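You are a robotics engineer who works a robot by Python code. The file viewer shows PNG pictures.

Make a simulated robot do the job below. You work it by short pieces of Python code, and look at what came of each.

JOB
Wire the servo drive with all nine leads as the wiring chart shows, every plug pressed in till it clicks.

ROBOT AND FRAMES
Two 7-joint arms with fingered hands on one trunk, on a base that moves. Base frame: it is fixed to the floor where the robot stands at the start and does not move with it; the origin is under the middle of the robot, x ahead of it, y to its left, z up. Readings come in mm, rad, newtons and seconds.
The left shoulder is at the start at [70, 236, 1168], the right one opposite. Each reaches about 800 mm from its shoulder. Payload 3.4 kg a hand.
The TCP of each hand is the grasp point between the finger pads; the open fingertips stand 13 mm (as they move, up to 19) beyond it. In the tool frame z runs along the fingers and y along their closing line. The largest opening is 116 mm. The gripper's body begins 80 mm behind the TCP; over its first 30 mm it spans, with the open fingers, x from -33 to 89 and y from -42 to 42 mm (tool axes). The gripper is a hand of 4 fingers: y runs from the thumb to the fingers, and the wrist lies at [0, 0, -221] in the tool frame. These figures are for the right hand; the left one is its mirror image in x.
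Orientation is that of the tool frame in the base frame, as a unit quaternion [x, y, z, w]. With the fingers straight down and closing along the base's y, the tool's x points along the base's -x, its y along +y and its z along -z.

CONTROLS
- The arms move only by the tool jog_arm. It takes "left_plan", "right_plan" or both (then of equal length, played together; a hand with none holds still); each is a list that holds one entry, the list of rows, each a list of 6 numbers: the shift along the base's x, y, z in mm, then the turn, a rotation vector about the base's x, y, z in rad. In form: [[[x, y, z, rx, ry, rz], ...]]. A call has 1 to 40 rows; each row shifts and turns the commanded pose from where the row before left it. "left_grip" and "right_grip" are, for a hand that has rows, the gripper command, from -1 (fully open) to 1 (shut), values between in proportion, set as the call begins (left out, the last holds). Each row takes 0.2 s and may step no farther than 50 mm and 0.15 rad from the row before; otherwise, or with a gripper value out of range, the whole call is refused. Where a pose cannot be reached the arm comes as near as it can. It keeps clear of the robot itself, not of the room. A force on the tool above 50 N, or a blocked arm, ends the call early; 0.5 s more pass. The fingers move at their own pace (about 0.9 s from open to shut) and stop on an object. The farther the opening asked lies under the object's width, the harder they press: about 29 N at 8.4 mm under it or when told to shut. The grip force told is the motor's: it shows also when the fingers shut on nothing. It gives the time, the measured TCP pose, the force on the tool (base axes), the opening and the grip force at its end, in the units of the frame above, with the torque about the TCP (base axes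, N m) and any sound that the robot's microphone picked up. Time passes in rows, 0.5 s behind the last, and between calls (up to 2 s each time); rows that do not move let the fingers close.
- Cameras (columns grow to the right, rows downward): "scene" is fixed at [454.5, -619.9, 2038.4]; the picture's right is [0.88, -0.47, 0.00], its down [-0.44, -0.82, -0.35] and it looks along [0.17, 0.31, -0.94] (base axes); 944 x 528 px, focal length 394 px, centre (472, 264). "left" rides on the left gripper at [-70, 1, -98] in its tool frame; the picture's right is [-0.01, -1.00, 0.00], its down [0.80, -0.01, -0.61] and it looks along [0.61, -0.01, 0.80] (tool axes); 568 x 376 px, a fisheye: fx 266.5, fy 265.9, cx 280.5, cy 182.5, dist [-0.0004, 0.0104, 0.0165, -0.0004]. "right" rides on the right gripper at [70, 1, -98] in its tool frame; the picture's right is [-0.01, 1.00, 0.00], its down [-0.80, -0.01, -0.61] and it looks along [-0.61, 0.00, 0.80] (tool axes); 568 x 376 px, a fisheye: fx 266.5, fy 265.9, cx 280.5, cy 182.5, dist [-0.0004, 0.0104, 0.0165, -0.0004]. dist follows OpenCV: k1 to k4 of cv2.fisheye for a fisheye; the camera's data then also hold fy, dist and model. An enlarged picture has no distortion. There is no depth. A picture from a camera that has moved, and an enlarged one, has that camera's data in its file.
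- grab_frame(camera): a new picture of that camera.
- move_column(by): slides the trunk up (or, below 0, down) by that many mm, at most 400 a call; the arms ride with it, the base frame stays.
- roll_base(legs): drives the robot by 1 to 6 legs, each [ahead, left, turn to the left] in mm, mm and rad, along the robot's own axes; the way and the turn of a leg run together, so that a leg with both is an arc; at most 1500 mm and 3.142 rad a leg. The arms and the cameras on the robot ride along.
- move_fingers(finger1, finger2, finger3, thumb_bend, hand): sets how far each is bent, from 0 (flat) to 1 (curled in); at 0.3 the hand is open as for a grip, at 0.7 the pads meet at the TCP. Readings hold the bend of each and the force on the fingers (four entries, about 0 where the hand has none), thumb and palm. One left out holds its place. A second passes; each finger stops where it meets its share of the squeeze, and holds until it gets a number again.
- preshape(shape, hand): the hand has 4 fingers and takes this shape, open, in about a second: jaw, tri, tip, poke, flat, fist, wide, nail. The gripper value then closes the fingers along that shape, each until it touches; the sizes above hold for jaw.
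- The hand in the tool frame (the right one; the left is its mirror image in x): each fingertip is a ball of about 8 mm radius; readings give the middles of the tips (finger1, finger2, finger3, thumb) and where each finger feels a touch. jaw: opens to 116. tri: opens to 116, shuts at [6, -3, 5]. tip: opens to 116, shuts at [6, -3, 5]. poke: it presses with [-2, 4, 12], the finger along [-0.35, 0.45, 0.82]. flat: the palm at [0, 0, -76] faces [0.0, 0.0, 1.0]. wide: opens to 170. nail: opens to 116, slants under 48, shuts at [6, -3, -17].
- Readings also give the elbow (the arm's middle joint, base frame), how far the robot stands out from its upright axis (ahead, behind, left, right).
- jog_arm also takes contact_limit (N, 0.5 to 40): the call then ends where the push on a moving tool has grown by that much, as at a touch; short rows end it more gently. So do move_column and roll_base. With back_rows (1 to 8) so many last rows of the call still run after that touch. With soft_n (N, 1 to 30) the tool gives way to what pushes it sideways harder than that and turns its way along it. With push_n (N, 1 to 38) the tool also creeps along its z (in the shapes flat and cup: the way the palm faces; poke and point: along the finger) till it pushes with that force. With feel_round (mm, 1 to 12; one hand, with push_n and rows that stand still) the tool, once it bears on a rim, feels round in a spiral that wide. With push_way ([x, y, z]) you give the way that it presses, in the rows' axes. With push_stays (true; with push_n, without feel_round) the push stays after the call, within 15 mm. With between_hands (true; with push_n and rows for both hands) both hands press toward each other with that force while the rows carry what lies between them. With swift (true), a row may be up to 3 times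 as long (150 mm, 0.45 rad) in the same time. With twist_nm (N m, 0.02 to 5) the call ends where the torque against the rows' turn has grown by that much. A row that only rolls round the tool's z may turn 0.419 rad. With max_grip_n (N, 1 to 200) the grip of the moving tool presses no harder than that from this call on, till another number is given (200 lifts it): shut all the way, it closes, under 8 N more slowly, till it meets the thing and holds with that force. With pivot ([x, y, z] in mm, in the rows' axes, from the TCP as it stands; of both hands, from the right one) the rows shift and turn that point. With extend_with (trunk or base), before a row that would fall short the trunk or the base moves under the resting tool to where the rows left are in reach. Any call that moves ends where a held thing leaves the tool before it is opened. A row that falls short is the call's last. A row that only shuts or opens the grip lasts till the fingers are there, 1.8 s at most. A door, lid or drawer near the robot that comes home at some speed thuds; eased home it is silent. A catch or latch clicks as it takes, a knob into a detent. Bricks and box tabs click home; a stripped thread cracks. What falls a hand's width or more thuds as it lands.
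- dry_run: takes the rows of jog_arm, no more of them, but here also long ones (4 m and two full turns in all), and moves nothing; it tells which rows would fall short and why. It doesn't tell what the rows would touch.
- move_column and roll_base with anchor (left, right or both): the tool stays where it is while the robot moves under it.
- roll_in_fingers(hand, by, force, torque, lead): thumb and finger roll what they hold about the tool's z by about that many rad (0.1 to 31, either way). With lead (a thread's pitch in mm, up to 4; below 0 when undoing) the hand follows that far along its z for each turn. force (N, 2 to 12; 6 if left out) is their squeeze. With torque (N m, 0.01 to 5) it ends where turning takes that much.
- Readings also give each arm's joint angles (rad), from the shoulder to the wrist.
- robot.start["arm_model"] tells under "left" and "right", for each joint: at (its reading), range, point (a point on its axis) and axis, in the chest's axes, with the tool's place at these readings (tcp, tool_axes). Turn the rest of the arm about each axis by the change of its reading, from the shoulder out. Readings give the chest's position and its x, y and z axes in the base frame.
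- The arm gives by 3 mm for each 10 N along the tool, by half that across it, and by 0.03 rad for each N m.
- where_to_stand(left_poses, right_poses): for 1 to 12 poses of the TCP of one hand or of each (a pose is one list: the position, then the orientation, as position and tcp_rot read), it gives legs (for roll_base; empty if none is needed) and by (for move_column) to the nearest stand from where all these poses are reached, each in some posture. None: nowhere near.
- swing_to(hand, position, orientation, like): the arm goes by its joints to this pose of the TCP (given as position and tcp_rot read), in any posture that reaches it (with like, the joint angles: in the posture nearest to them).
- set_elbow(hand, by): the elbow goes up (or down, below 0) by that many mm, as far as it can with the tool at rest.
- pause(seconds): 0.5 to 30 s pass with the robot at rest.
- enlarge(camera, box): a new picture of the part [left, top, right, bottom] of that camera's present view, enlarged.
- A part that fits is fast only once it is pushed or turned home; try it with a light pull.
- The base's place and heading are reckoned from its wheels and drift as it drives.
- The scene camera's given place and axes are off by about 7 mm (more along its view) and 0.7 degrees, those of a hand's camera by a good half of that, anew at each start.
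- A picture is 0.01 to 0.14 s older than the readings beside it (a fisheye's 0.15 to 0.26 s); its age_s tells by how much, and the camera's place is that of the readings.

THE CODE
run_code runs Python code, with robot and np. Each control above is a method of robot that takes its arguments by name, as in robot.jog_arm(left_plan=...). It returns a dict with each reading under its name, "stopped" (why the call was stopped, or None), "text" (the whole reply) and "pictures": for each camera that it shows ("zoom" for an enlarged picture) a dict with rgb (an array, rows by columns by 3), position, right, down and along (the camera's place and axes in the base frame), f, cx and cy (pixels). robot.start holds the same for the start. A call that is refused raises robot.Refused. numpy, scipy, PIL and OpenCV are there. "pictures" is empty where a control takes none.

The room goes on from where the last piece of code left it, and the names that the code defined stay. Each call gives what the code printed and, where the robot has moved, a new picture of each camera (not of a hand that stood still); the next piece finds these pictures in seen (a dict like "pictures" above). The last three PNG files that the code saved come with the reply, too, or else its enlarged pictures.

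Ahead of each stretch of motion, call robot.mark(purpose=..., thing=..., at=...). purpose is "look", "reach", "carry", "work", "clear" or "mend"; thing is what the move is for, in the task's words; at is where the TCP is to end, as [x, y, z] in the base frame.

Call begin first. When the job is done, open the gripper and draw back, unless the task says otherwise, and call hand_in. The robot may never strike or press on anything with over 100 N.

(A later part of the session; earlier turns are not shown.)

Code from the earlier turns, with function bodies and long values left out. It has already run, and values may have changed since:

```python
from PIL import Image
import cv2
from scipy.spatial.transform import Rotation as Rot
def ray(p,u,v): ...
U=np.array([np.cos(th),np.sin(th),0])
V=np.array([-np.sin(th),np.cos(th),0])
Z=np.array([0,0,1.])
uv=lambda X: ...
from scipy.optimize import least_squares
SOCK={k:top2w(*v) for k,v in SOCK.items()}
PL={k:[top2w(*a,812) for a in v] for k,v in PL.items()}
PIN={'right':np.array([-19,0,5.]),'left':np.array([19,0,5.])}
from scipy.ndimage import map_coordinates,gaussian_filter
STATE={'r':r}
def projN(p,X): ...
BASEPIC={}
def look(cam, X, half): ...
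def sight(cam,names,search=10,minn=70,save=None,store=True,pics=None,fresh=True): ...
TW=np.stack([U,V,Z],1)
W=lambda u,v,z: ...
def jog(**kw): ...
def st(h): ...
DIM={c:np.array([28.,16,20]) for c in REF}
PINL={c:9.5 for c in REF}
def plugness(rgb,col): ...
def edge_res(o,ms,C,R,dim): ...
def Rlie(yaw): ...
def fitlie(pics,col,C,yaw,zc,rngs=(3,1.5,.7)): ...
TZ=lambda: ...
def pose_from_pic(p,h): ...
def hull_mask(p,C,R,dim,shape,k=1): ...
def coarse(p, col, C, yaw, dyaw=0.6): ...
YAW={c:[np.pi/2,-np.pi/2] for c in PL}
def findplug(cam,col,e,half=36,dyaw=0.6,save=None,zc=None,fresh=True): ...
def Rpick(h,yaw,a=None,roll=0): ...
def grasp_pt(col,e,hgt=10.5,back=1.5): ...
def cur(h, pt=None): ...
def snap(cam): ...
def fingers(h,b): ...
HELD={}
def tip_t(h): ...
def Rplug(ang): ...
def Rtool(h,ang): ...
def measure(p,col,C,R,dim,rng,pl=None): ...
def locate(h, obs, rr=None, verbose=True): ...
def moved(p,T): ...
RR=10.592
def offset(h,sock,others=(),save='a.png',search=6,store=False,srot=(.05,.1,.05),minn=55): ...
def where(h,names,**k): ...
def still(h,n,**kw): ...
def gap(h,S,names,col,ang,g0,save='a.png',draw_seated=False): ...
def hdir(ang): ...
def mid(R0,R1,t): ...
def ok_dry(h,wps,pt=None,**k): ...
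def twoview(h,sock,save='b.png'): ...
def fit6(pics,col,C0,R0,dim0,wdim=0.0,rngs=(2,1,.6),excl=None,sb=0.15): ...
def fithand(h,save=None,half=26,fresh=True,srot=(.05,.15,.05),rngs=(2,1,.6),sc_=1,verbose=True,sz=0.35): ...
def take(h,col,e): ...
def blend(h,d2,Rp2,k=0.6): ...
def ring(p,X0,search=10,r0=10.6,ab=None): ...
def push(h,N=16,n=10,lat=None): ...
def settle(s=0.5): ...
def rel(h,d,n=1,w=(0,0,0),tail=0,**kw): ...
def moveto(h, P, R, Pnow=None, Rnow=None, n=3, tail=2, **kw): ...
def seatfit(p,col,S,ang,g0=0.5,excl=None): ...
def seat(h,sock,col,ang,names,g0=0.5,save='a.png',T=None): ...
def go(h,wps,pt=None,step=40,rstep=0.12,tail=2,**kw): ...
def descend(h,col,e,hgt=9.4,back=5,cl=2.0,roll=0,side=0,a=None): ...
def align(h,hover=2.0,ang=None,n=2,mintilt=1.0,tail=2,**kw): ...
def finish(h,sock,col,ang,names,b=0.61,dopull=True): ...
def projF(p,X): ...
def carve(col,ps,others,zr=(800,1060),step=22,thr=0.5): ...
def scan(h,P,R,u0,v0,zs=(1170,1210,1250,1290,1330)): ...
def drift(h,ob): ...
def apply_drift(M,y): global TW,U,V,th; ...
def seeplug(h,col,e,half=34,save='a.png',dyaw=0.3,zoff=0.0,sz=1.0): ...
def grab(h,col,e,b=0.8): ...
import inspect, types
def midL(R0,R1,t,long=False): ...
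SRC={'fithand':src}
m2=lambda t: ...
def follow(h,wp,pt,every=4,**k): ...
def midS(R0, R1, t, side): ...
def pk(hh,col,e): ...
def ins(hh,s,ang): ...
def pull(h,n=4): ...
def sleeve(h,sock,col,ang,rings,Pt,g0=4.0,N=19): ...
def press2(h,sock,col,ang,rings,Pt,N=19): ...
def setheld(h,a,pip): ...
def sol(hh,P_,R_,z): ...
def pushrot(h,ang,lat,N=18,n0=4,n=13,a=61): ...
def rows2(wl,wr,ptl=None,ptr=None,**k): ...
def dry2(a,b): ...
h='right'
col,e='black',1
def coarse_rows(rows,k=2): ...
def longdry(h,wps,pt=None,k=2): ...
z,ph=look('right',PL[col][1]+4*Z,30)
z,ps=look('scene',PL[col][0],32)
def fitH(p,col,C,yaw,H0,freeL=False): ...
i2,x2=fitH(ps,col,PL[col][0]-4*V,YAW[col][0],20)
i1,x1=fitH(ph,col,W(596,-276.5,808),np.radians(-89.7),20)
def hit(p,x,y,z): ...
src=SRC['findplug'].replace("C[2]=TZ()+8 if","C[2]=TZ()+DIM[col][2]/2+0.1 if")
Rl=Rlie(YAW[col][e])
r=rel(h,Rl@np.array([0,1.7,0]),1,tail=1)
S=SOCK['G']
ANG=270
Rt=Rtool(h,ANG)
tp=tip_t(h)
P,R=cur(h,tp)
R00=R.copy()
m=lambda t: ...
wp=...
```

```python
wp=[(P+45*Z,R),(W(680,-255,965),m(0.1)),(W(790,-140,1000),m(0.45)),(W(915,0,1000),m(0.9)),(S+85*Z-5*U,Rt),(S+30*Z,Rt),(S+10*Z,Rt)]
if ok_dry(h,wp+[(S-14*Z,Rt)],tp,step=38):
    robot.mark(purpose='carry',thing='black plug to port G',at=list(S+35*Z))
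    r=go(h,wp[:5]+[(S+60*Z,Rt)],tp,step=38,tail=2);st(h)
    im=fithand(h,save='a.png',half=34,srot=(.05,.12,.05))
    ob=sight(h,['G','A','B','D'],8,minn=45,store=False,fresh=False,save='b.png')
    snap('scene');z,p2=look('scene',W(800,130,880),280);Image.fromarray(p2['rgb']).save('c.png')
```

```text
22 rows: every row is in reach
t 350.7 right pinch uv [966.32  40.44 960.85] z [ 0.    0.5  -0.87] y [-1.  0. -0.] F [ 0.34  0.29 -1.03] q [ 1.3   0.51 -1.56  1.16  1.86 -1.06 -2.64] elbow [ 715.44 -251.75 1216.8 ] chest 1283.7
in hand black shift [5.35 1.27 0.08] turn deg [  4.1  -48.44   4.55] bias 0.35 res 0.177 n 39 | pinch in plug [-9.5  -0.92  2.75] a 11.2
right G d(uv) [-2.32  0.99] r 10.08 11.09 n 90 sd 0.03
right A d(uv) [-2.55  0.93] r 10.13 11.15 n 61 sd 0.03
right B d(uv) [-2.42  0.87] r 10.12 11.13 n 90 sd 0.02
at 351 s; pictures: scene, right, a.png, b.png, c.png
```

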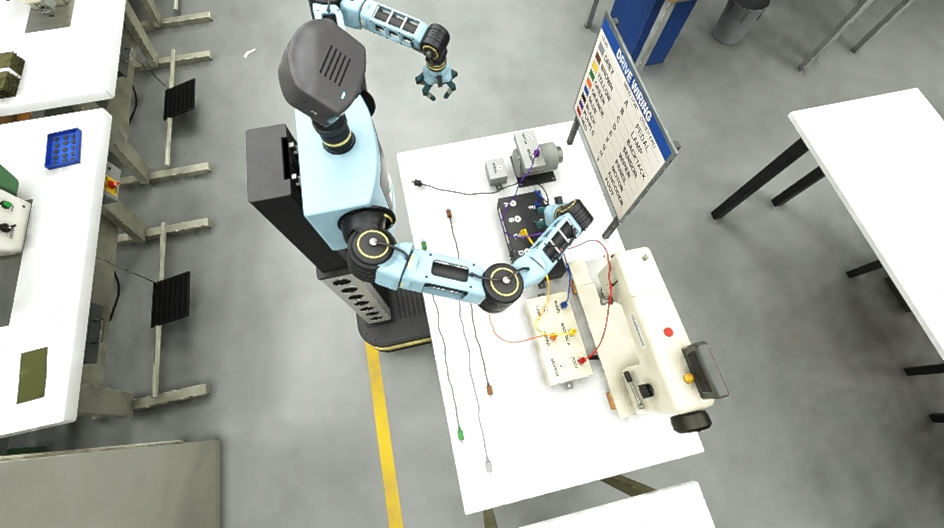

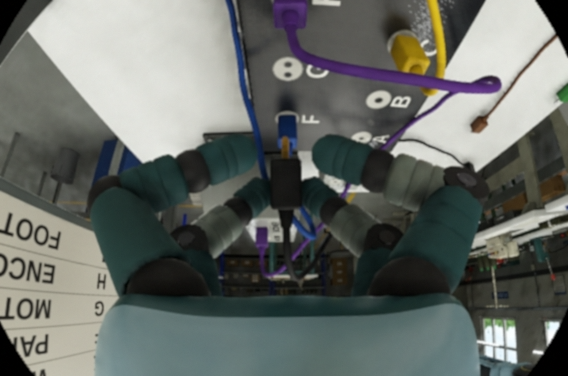

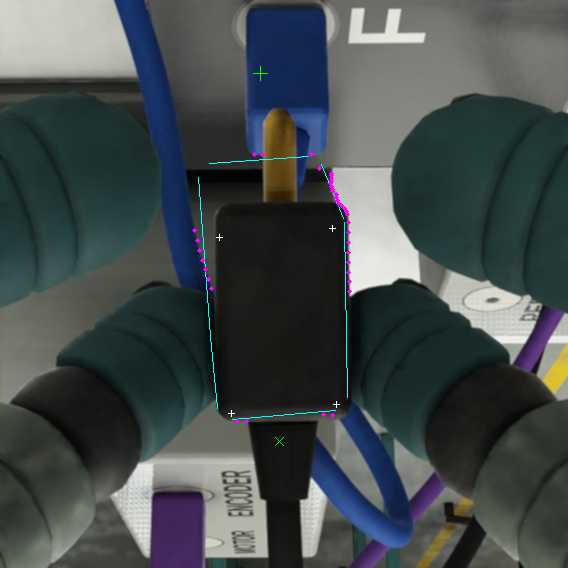

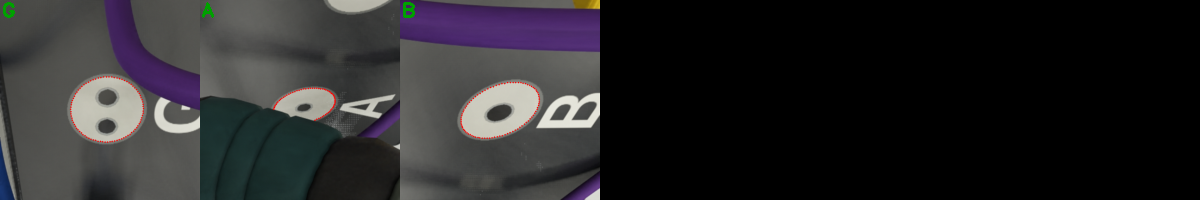

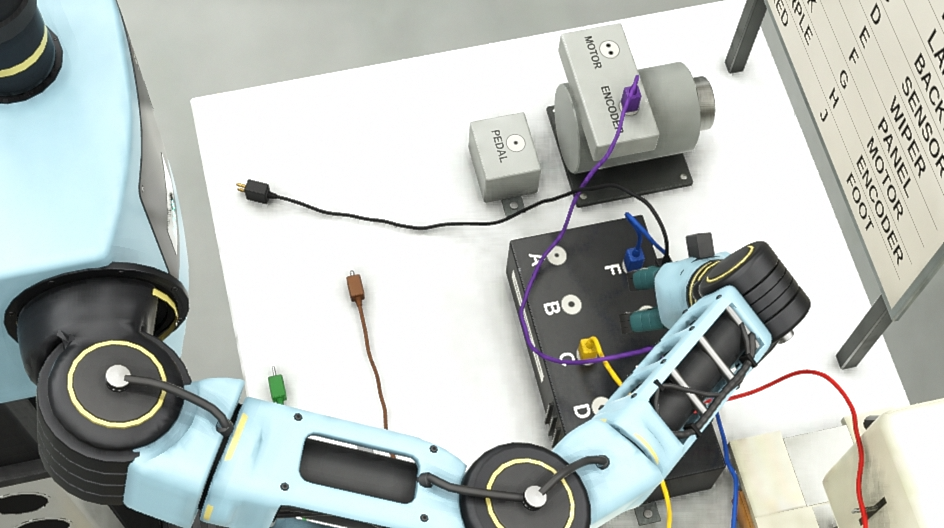

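```python
def bright(im,g=0.55):return (255*(im/255.)**g).astype(np.uint8)
def blackview(h,a=None,pip=None,half=34,fresh=False,save='a.png',T=None,sock=None):
    H=HELD[h]
    if a is not None:setheld(h,a,pip)
    if fresh:snap(h)
    X,R=pose_from_pic(BASEPIC[h],h);z,p=look(h,X+R@(H['pin']+6*H['R'][:,0]),half)
    C=X+R@H['C'];Rr=R@H['R'];im=bright(p['rgb']).copy();L,Wd,Ht=DIM['black']
    pts=dict(pin=[L/2+13.4,0,4.6],pin2=[L/2+13.4,0,-4.6],fl=[L/2,Wd/2,Ht/2-1],fr=[L/2,-Wd/2,Ht/2-1],rl=[-L/2,Wd/2,Ht/2-1],rr=[-L/2,-Wd/2,Ht/2-1],bl=[-L/2,Wd/2,-Ht/2+1],br=[-L/2,-Wd/2,-Ht/2+1],sl=[-22.8,0,0])
    out={}
    for k,v in pts.items():
        q=projN(p,C+Rr@np.array(v));out[k]=q.round(1);cv2.drawMarker(im,tuple(int(round(x)) for x in q),(0,255,0) if k[0]!='b' and k!='pin2' else (255,0,0),cv2.MARKER_CROSS,9,1)
    print({k:tuple(v) for k,v in out.items()})
    if save:Image.fromarray(im).save(save)
    return p,im
HELD[h]['pin']=np.array([-19.38,0.95,3.4])
p,i1=blackview(h,38,(-5.85,-0.19,-1.3),save=None);p,i2=blackview(h,44,(-5.85,-0.19,-1.3),save=None)
Image.fromarray(np.hstack([i1,i2])).save('a.png');r=STATE['r'];print(r['right_fingertips'],r['right_finger forces'])
z,ps=look('scene',W(585,305,808),40);Image.fromarray(ps['rgb']).save('b.png')
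```

```text
{'pin': (np.float64(280.7), np.float64(68.2)), 'pin2': (np.float64(280.0), np.float64(82.3)), 'fl': (np.float64(214.7), np.float64(174.3)), 'fr': (np.float64(349.0), np.float64(173.4)), 'rl': (np.float64(215.8), np.float64(394.7)), 'rr': (np.float64(350.5), np.float64(394.1)), 'bl': (np.float64(222.9), np.float64(380.6)), 'br': (np.float64(339.7), np.float64(380.1)), 'sl': (np.float64(282.6), np.float64(466.6))}
{'pin': (np.float64(278.3), np.float64(70.6)), 'pin2': (np.float64(277.6), np.float64(91.5)), 'fl': (np.float64(212.9), np.float64(168.2)), 'fr': (np.float64(346.1), np.float64(167.4)), 'rl': (np.float64(212.8), np.float64(387.6)), 'rr': (np.float64(349.2), np.float64(387.0)), 'bl': (np.float64(220.1), np.float64(390.4)), 'br': (np.float64(338.4), np.float64(389.9)), 'sl': (np.float64(280.6), np.float64(470.5))}
[[18.0, 18.8, -18.3], [-19.2, 13.9, 3.0], [-19.2, -12.0, 3.8], [18.9, -18.9, -18.0]] [0.0, 8.7, 8.6, 0.0, 0.1, 0.1]
at 351 s; pictures: a.png, b.png
```

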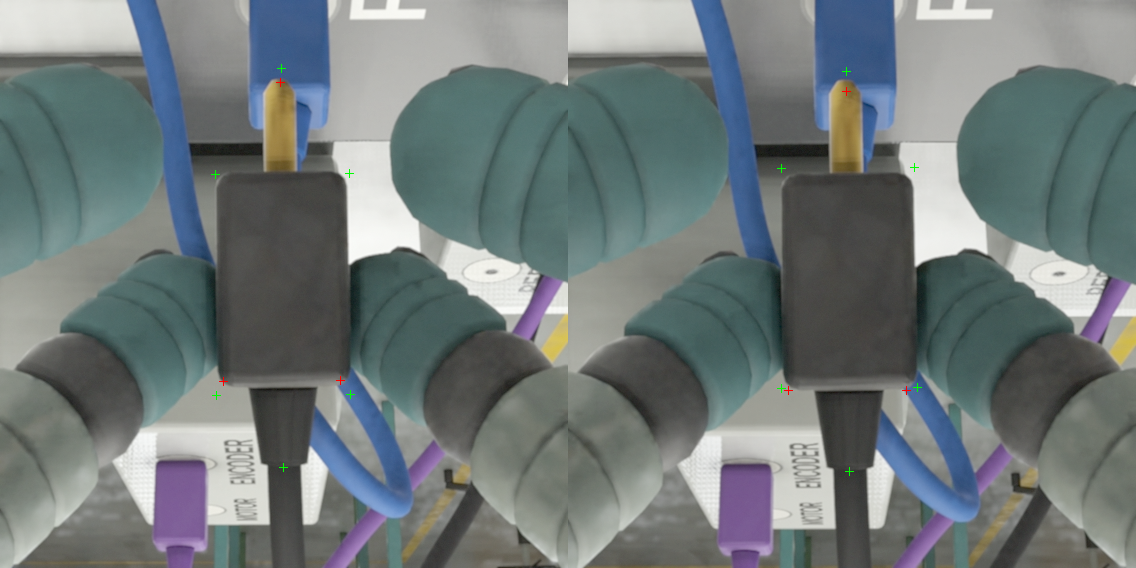

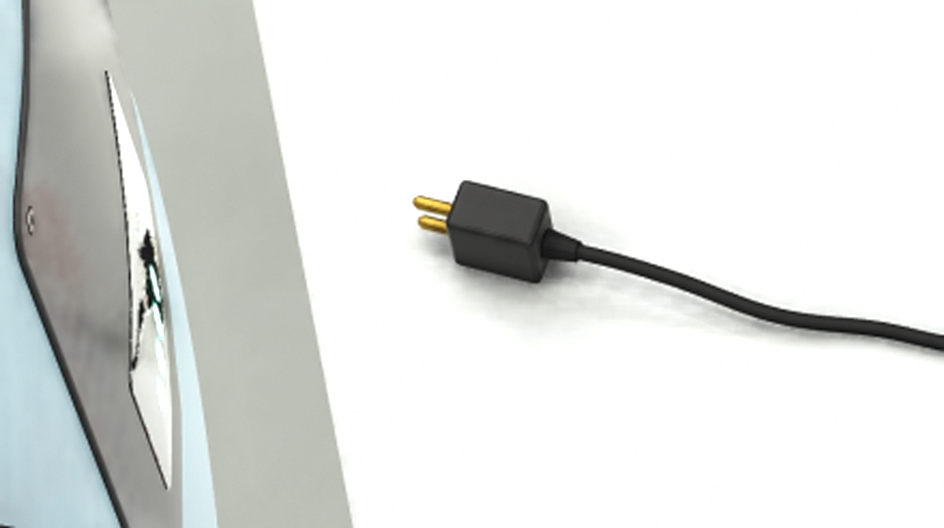

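```python
BLACKW=40
src=inspect.getsource(plugness).replace("(BLACKMAX-g)/40","(BLACKMAX-g)/BLACKW");SRC['plugness']=src;exec(src)
def blackpic(h,half=34,fresh=False,save='a.png'):
    if fresh:snap(h)
    X,R=pose_from_pic(BASEPIC[h],h);z,p=look(h,X+R@(PIN[h]+[np.sign(PIN[h][0])*-4,0,5]),half)
    if save:Image.fromarray(bright(p['rgb'])).resize((1136,1136),Image.BICUBIC).save(save)
    return p
def goldtip(p):
    a=gaussian_filter(p['rgb'].astype(float),(0.7,0.7,0));m=((a[...,0]-a[...,2])/(a.sum(2)+20)>0.17)&(a[...,0]>a[...,1])&(a[...,1]>a[...,2]*1.3)
    m[:,:220]=0;m[:,350:]=0
    n,lab,st_,_=cv2.connectedComponentsWithStats(m.astype(np.uint8));k=1+st_[1:,4].argmax();ys,xs=np.nonzero(lab==k)
    return np.array([xs[ys<ys.min()+25].mean(),ys.min()-0.5])
def blackfit(h,p,ob,a0,pip0,save='a.png'):
    # ob: pixel rows of front edge, rear edge of the top face, sleeve end; columns of sides (with their row); pin tip
    H=HELD[h];X,R=pose_from_pic(BASEPIC[h],h);L,Wd,Ht=DIM['black'];setheld(h,a0,pip0);R0=H['R'].copy()
    def ps(y):
        Rr=R0@Rot.from_rotvec(y[3:6]).as_matrix();return H['pin']-Rr@(np.array(pip0)+y[:3]),Rr
    def pr(y,v):
        C,Rr=ps(y);return projN(p,X+R@(C+Rr@np.array(v)))
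    def f(y):
        o=[]
        if 'front' in ob:o.append(pr(y,[L/2,0,Ht/2-1.1])[1]-ob['front'])
        if 'rear' in ob:o.append(max(pr(y,[-L/2,0,Ht/2-1.1])[1],pr(y,[-L/2,0,-Ht/2+1.1])[1])-ob['rear'])
        if 'sleeve' in ob:o.append((pr(y,[-22.8,0,0])[1]-ob['sleeve'])/1.5)
        if 'pin' in ob:o+=list(pr(y,[L/2+13.2,0,4.6])-ob['pin'])
        for (xl,xr,row) in ob.get('sides',[]):
            for s in(1,-1):
                A,B=pr(y,[L/2,s*Wd/2,Ht/2-1.1]),pr(y,[-L/2,s*Wd/2,Ht/2-1.1]);x_=A[0]+(B[0]-A[0])*(row-A[1])/(B[1]-A[1])
                o.append((x_-(xl if abs(x_-xl)<abs(x_-xr) else xr))/0.6)
        return np.r_[o,y[:3]/[2,1,1.5],y[3:]/[.03,.3,.05]]
    s=least_squares(f,np.full(6,1e-2),x_scale=[1,1,1,.05,.05,.05]);H['C'],H['R']=ps(s.x);H['pip']=H['R'].T@(H['pin']-H['C']);H['p']=p
    sd=np.sqrt(np.diag(np.linalg.inv(s.jac.T@s.jac)))
    print('black fit pip',H['pip'],'a %.1f'%np.degrees(np.arcsin(H['R'][2,0])),'sd',sd[:3],np.degrees(sd[3:]),'res',s.fun[:-6].round(1))
p=blackpic(h);print(goldtip(p))
g=p['rgb'].astype(float).mean(2)
for row in(200,240):print(row,g[row-2:row+3,208:226].mean(0).round(0),g[row-2:row+3,338:356].mean(0).round(0))
```

```text
[285.79  90.5 ]
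200 [57. 57. 57. 57. 57. 57. 58. 57. 57. 57. 57. 59. 68. 70. 51. 32. 28. 25.] [ 20.  20.  19.  18.  18.  18.  18.  18.  19.  21.  22.  23.  23.  26.  30.  40.  79. 133.]
240 [53. 70. 76. 74. 73. 72. 72. 73. 73. 73. 73. 73. 77. 73. 54. 36. 31. 26.] [ 21.  21.  22.  21.  20.  20.  19.  18.  18.  17.  17.  18.  19.  21.  24.  29.  50. 108.]
at 351 s; pictures: a.png
```

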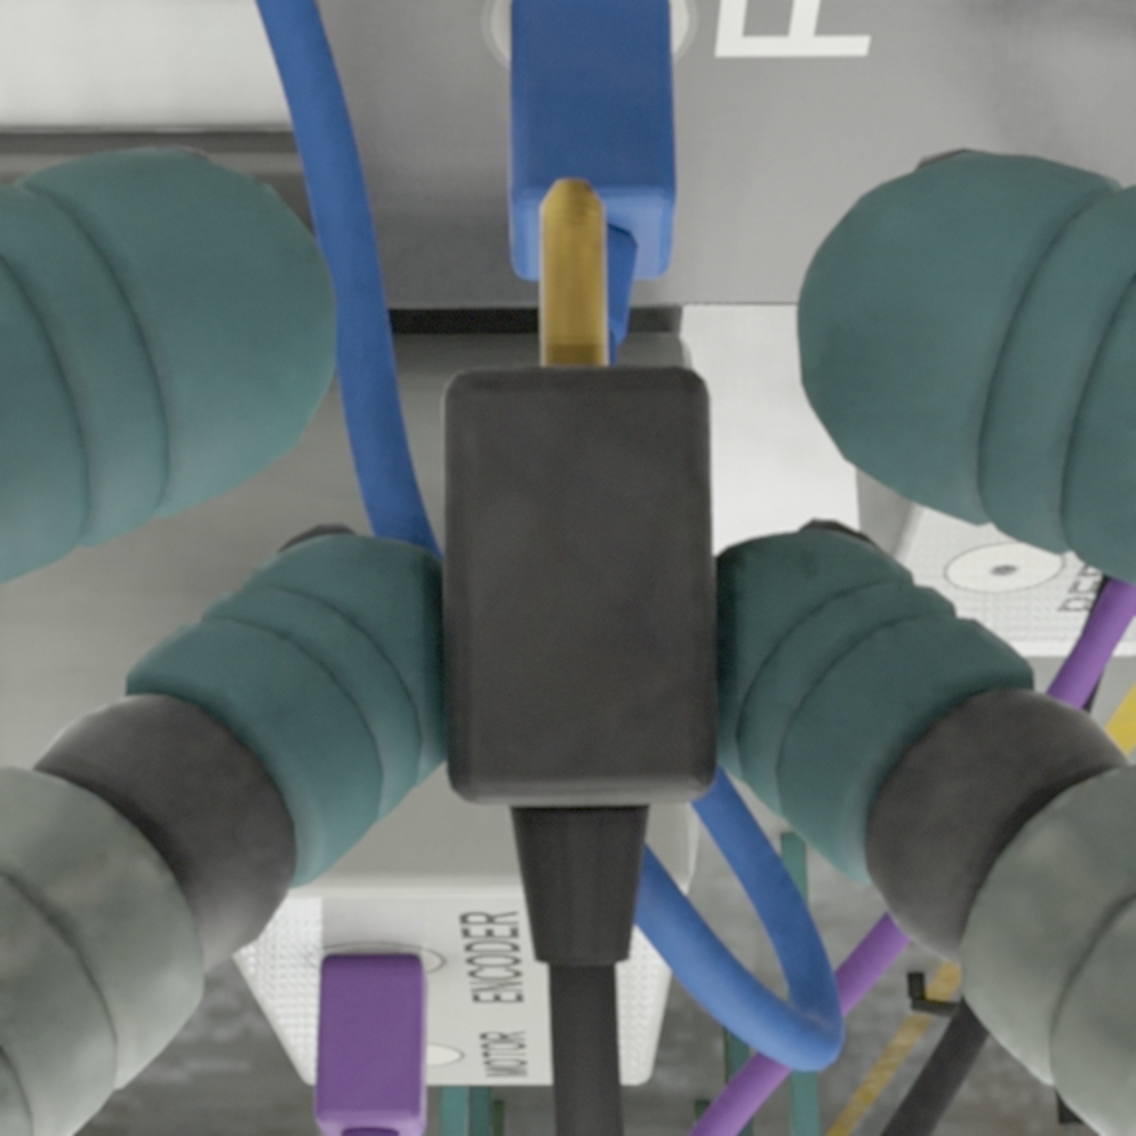

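```python
blackfit(h,p,dict(front=183.0,rear=402.8,sleeve=480.8,pin=np.array([285.5,89.5]),sides=[(222.2,354.3,200),(222.3,355.2,240),(223.2,357.6,378)]),43,(-5.85,-0.19,0.0))
def offsetb(h,sock,others,search=6,minn=45):
    ob=sight(h,[sock]+list(others),search,minn=minn,store=False,fresh=False);Xt,Rt_,T=locate(h,ob,RR)
    H=HELD[h];d=Xt+Rt_@tip_t(h)-SOCK[sock];Rp=Rt_@H['R']
    print('OFFSET tip-%s uv'%sock,uv(d),'tilt deg',np.degrees(TW.T@Rp[:,0])[:2],'plug y',TW.T@Rp[:,1],'pinch',uv(Xt+Rt_@H['pin']-SOCK[sock]))
    H['d']=d;H['Rp']=Rp;H['T']=T;H['Rt']=Rt_;H['Xt']=Xt;return d
d=offsetb(h,'G',['A','B'])
# the two holes of G
z,pg=look(h,SOCK['G'],16);pg=moved(pg,HELD[h]['T']);gg=pg['rgb'].astype(float).mean(2)
def holes(pg,S):
    gg=gaussian_filter(pg['rgb'].astype(float).mean(2),1);xs=np.arange(-9,9.01,.1);A,B=np.meshgrid(xs,xs);Pp=S+A[...,None]*U+B[...,None]*V
    q=projN(pg,Pp.reshape(-1,3));I=map_coordinates(gg,[q[:,1],q[:,0]],order=1).reshape(A.shape);I[A**2+B**2>81]=I.max()
    m=(I<(np.percentile(I,70)*0.62)).astype(np.uint8);n,lab,st_,cen=cv2.connectedComponentsWithStats(m)
    for k in range(1,n):
        if st_[k,4]>100:print('hole',(cen[k]*.1-9).round(2),'dia %.2f'%(2*np.sqrt(st_[k,4]/np.pi)*.1))
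holes(pg,SOCK['G']);Image.fromarray(pg['rgb']).save('b.png')
```

```text
black fit pip [-5.92 -0.19  1.72] a 44.3 sd [0.1  0.17 0.34] [1.22 0.62 0.17] res [ 0.1  0.3  1.   0.4 -1.   0.2 -0.5  0.4 -0.6  0.2 -0. ]
right G d(uv) [-2.27  0.94] r 10.06 11.07 n 90 sd 0.03
right A d(uv) [-2.55  0.97] r 10.14 11.15 n 60 sd 0.03
right B d(uv) [-2.41  0.86] r 10.11 11.12 n 90 sd 0.02
locate: pose off by [ 2.22 -0.89 -0.  ] [-0.5  -0.51 -1.61] sd [0.19 0.21 0.24] ring r [np.float64(10.55), np.float64(10.623), np.float64(10.596)] res [0.02, 0.04, 0.02]
OFFSET tip-G uv [ 2.53 -5.2  61.67] tilt deg [  0.45 -15.54] plug y [ 1.   -0.01  0.01] pinch [ 2.07  1.87 93.09]
hole [-0.06 -4.62] dia 5.05
hole [-0.05  5.4 ] dia 5.09
at 351 s; pictures: b.png
```

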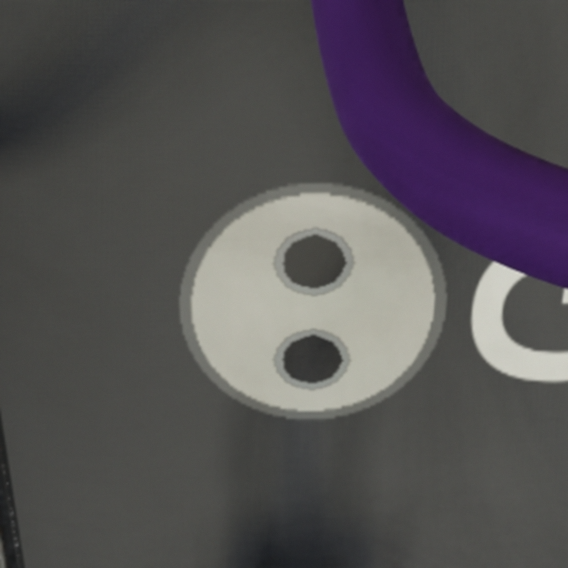

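```python
P,R=cur(h)
r=go(h,[(P-d+6*Z,R)],step=20,tail=3);st(h)
p=blackpic(h,fresh=True)
try:print(goldtip(p))
except Exception as ex:print(ex)
```

```text
t 353.0 right pinch uv [962.83  45.19 905.63] z [ 0.    0.5  -0.87] y [-1.  0. -0.] F [ 0.16  0.15 -0.17] q [ 1.19  0.44 -1.56  1.04  1.84 -1.   -2.72] elbow [ 710.08 -232.27 1188.8 ] chest 1283.7
[274.55 159.5 ]
at 353 s; pictures: scene, right, a.png
```

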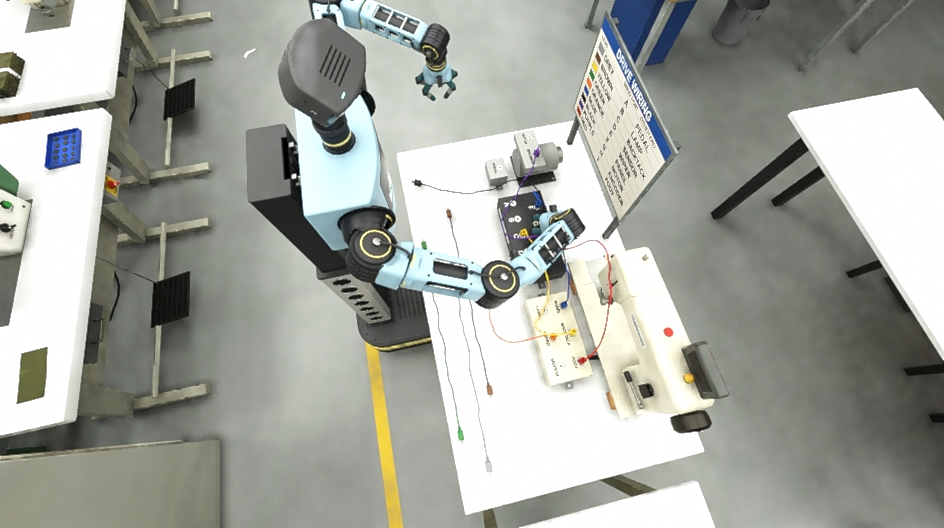

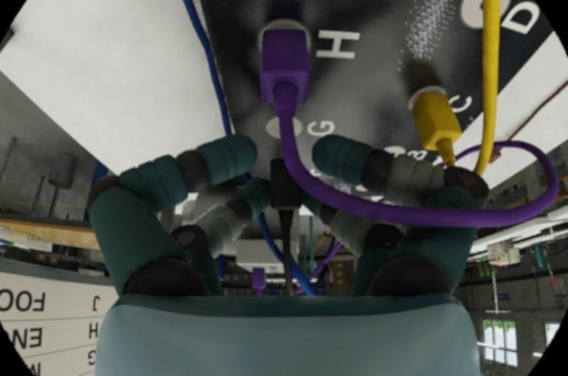

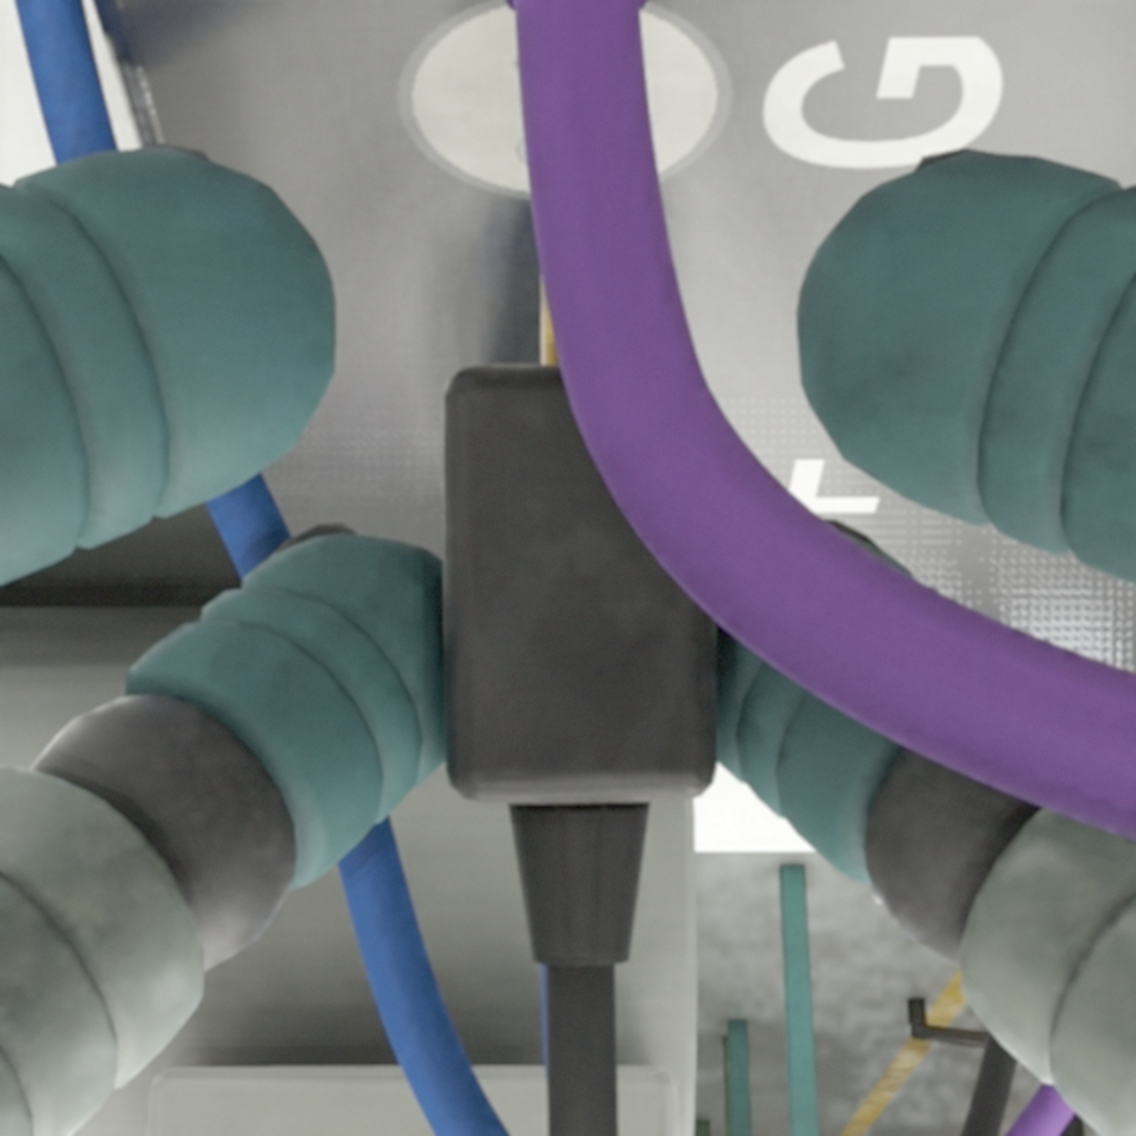

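```python
blackfit(h,p,dict(front=182.3,rear=401.5,sleeve=481.3,sides=[(222.2,354.3,200),(222.3,355.2,240),(223.2,357.6,378)]),44.3,(-5.92,-0.19,1.72))
d=offsetb(h,'G',['D'],minn=40)
ob=sight(h,['G','D'],6,minn=40,store=False,fresh=False,save='b.png')
H=HELD[h];pp=moved(p,H['T']);im=bright(p['rgb']).copy()
for s_ in(5,-5):
    cv2.drawMarker(im,tuple(int(round(v)) for v in projN(pp,S+s_*V)),(255,0,0),cv2.MARKER_CROSS,12,1)
    t_=H['Xt']+H['Rt']@(tip_t(h)+s_*H['R'][:,2]);cv2.drawMarker(im,tuple(int(round(v)) for v in projN(pp,t_)),(0,255,0),cv2.MARKER_CROSS,12,1);print(uv(t_-S))
Image.fromarray(im).save('a.png')
```

```text
black fit pip [-5.76 -0.16  1.61] a 43.7 sd [0.1  0.23 0.4 ] [1.67 0.66 0.18] res [-0.  -0.1  0.1 -0.   0.   0.2 -0.2 -0.1  0.1]
right G d(uv) [-2.33 -0.31] r 10.00 11.00 n 64 sd 0.03
locate: pose off by [ 2.33 -0.79  0.77] [-0.01 -0.05 -0.02] sd [0.28 0.85 0.61] ring r [np.float64(10.576)] res [0.01]
OFFSET tip-G uv [-0.44 -1.15  7.55] tilt deg [  0.34 -16.16] plug y [1.   0.   0.01] pinch [-0.79  6.32 38.71]
right G d(uv) [-2.33 -0.31] r 10.00 10.99 n 64 sd 0.02
[-0.45 -5.95  8.96]
[-0.43  3.64  6.14]
at 353 s; pictures: b.png, a.png
```

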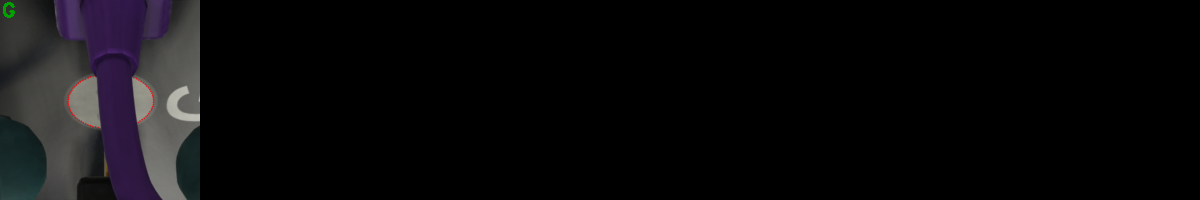

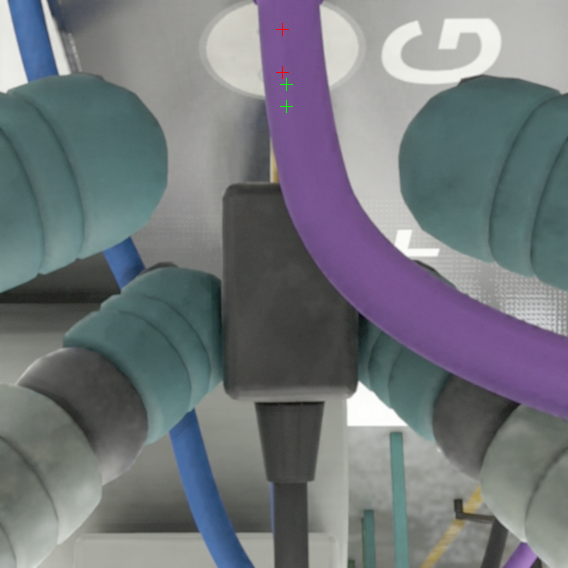

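```python
robot.mark(purpose='work',thing='press the black plug into port G',at=list(S+19*Z))
a1=TW@np.array([0.45,0.8,0]);a2=TW@np.array([0.3,-8.7,0]);z6=[0,0,0,0,0,0]
rows=[list(np.r_[a1,0,0,0])]+[z6]*5+[list(np.r_[a2/4,0,0,0])]*4+[z6]*3
r=jog(right_plan=rows,push_n=2.5,push_way=[0,0,-1]);st(h);print(r['right_finger forces'],r['right_fingertips'],TW.T@np.array(r['right_wrist_force']))
p=blackpic(h,fresh=True)
Pt,_,T=where(h,['G'],fresh=False) if False else (None,None,None)
ob=sight(h,['G','D'],6,minn=35,store=False,fresh=False)
if ob:
    Xt,Rt_,T=locate(h,ob,RR);print('pinch',uv(Xt+Rt_@HELD[h]['pin']-S))
```

```text
t 355.8 right pinch uv [964.7   36.24 897.86] z [ 0.    0.5  -0.87] y [-1.  0. -0.] F [0.02 1.   2.76] q [ 1.18  0.44 -1.54  1.02  1.84 -1.   -2.75] elbow [ 708.39 -232.95 1184.7 ] chest 1283.7
[0.0, 9.1, 9.2, 0.0, 0.1, 0.0] [[18.0, 18.8, -18.3], [-19.2, 13.9, 3.0], [-19.2, -12.0, 3.8], [18.9, -18.9, -18.0]] [1.21 1.27 2.1 ]
right G d(uv) [-1.85  0.58] r 10.02 11.02 n 57 sd 0.02
right D d(uv) [-1.66  0.49] r 10.12 11.13 n 65 sd 0.02
locate: pose off by [ 1.79 -0.61  0.06] [-0.2   0.13 -0.61] sd [0.14 0.21 0.19] ring r [np.float64(10.513), np.float64(10.629)] res [0.03, 0.03]
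pinch [ 0.28 -0.64 31.39]
at 356 s; pictures: scene, right, a.png
```

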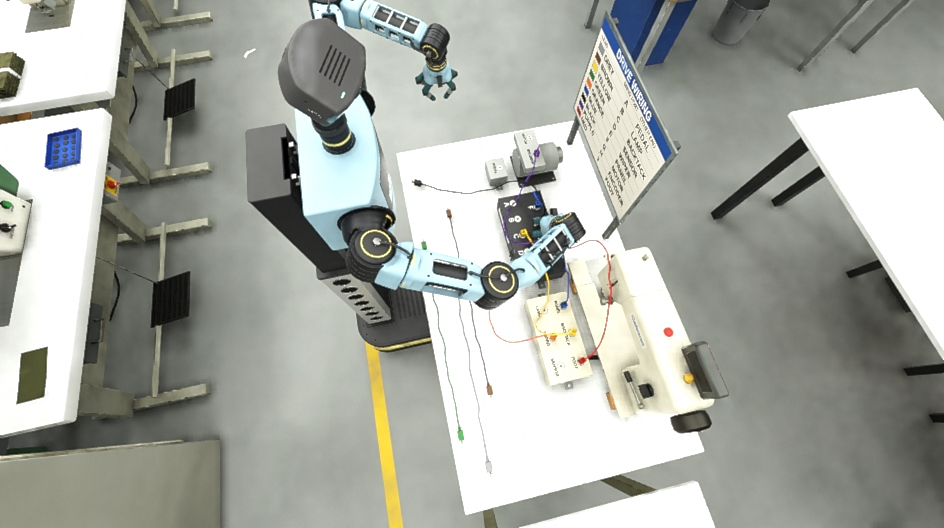

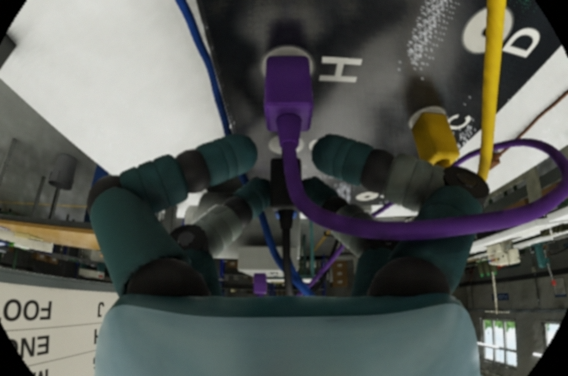

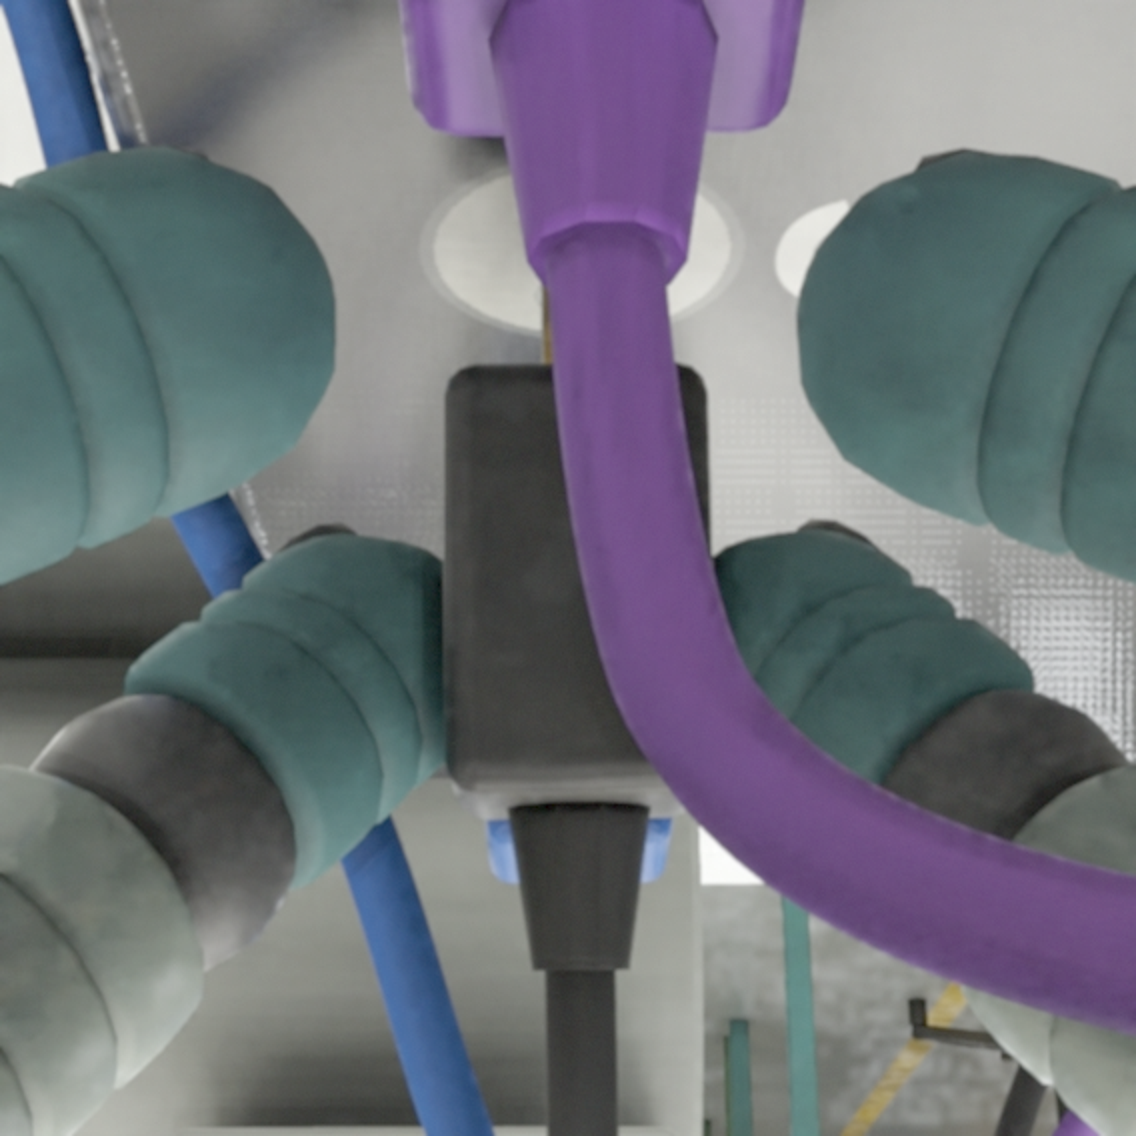

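```python
blackfit(h,p,dict(front=182.3,rear=409.5,sleeve=484.3,sides=[(222.5,354.0,200),(222.3,355.2,240)]),47,(-5.8,-0.16,1.65))
d=offsetb(h,'G',['D'],minn=35)
H=HELD[h];pp=moved(p,H['T']);im=bright(p['rgb']).copy()
for s_ in(5,-5):
    cv2.drawMarker(im,tuple(int(round(v)) for v in projN(pp,S+s_*V)),(255,0,0),cv2.MARKER_CROSS,12,1)
    t_=H['Xt']+H['Rt']@(tip_t(h)+s_*H['R'][:,2]);cv2.drawMarker(im,tuple(int(round(v)) for v in projN(pp,t_)),(0,255,0),cv2.MARKER_CROSS,12,1);print(uv(t_-S))
Image.fromarray(im).save('a.png')
snap('scene');z,ps=look('scene',S+20*Z,70);Image.fromarray(bright(ps['rgb'],.7)).save('b.png')
snap('left');z,pl_=look('left',S+20*Z,70)
if pl_ is not None:Image.fromarray(bright(pl_['rgb'],.7)).save('c.png')
```

```text
black fit pip [-5.43 -0.14  1.19] a 47.5 sd [0.11 0.3  0.44] [1.67 0.72 0.79] res [-0.2 -0.3  0.7  0.  -0.   0.5 -0.5]
right G d(uv) [-1.85  0.58] r 10.02 11.02 n 57 sd 0.02
right D d(uv) [-1.66  0.48] r 10.12 11.13 n 65 sd 0.02
locate: pose off by [ 1.79 -0.61  0.06] [-0.21  0.14 -0.6 ] sd [0.14 0.21 0.19] ring r [np.float64(10.514), np.float64(10.626)] res [0.03, 0.03]
OFFSET tip-G uv [ 0.59 -6.37  0.22] tilt deg [  0.3  -12.48] plug y [ 1.   -0.    0.01] pinch [ 0.28 -0.63 31.4 ]
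[  0.58 -11.25   1.31]
[ 0.6  -1.49 -0.86]
at 356 s; pictures: a.png, b.png, c.png
```

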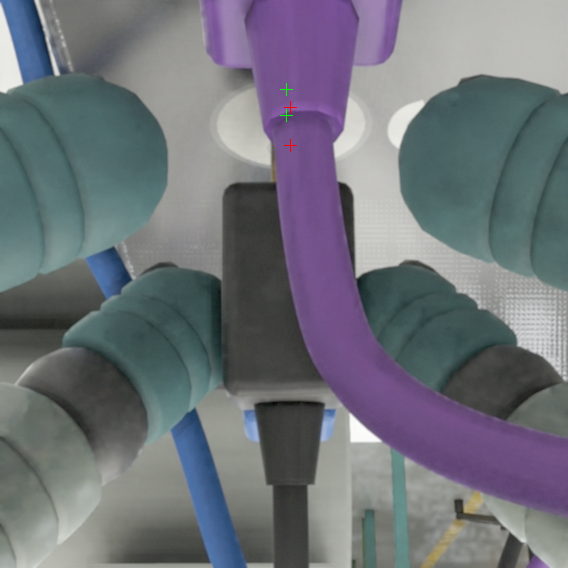

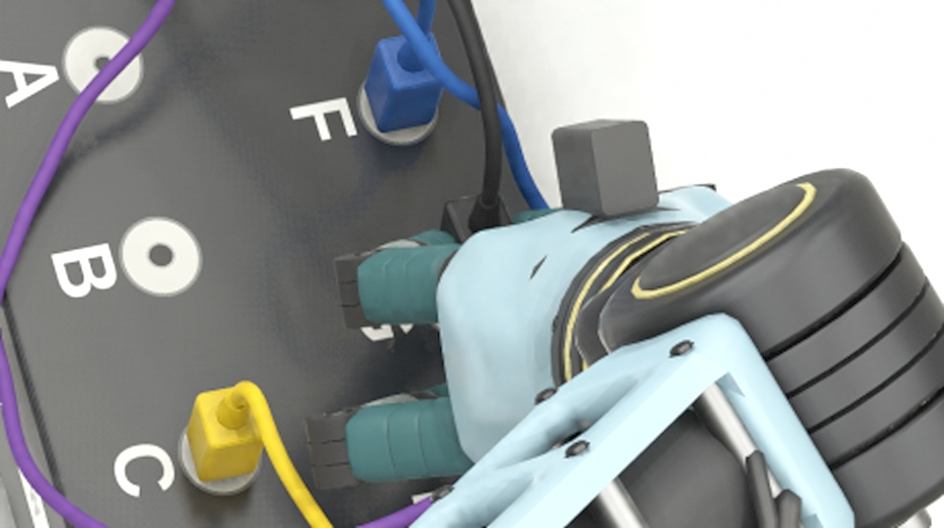

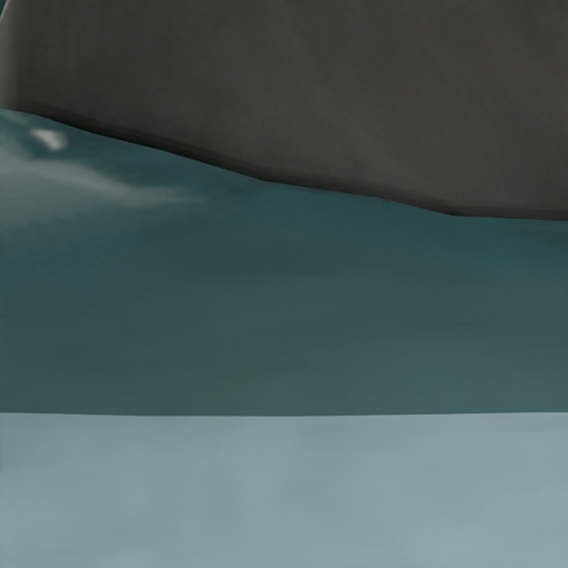

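```python
robot.mark(purpose='mend',thing='bring the black pins over the holes of G',at=list(S+33*Z))
H=HELD[h];w=np.cross(H['Rp'][:,0],-Z);w=w/np.linalg.norm(w)*np.radians(7)
t=H['Rt']@tip_t(h);dx=-H['d']*[1,1,0]+t-Rot.from_rotvec(w).apply(t)
rows=[list(np.r_[3.6*Z,0,0,0])]+[list(np.r_[dx/2,w/2])]*2+[z6]*3
r=jog(right_plan=rows);st(h)
p=blackpic(h,fresh=True)
```

```text
t 357.1 right pinch uv [964.28  39.33 901.86] z [-0.   0.6 -0.8] y [-1.  0.  0.] F [0.45 0.51 0.53] q [ 1.11  0.46 -1.46  0.99  1.93 -1.   -2.88] elbow [ 701.51 -237.33 1172.9 ] chest 1283.7
at 357 s; pictures: scene, right, a.png
```

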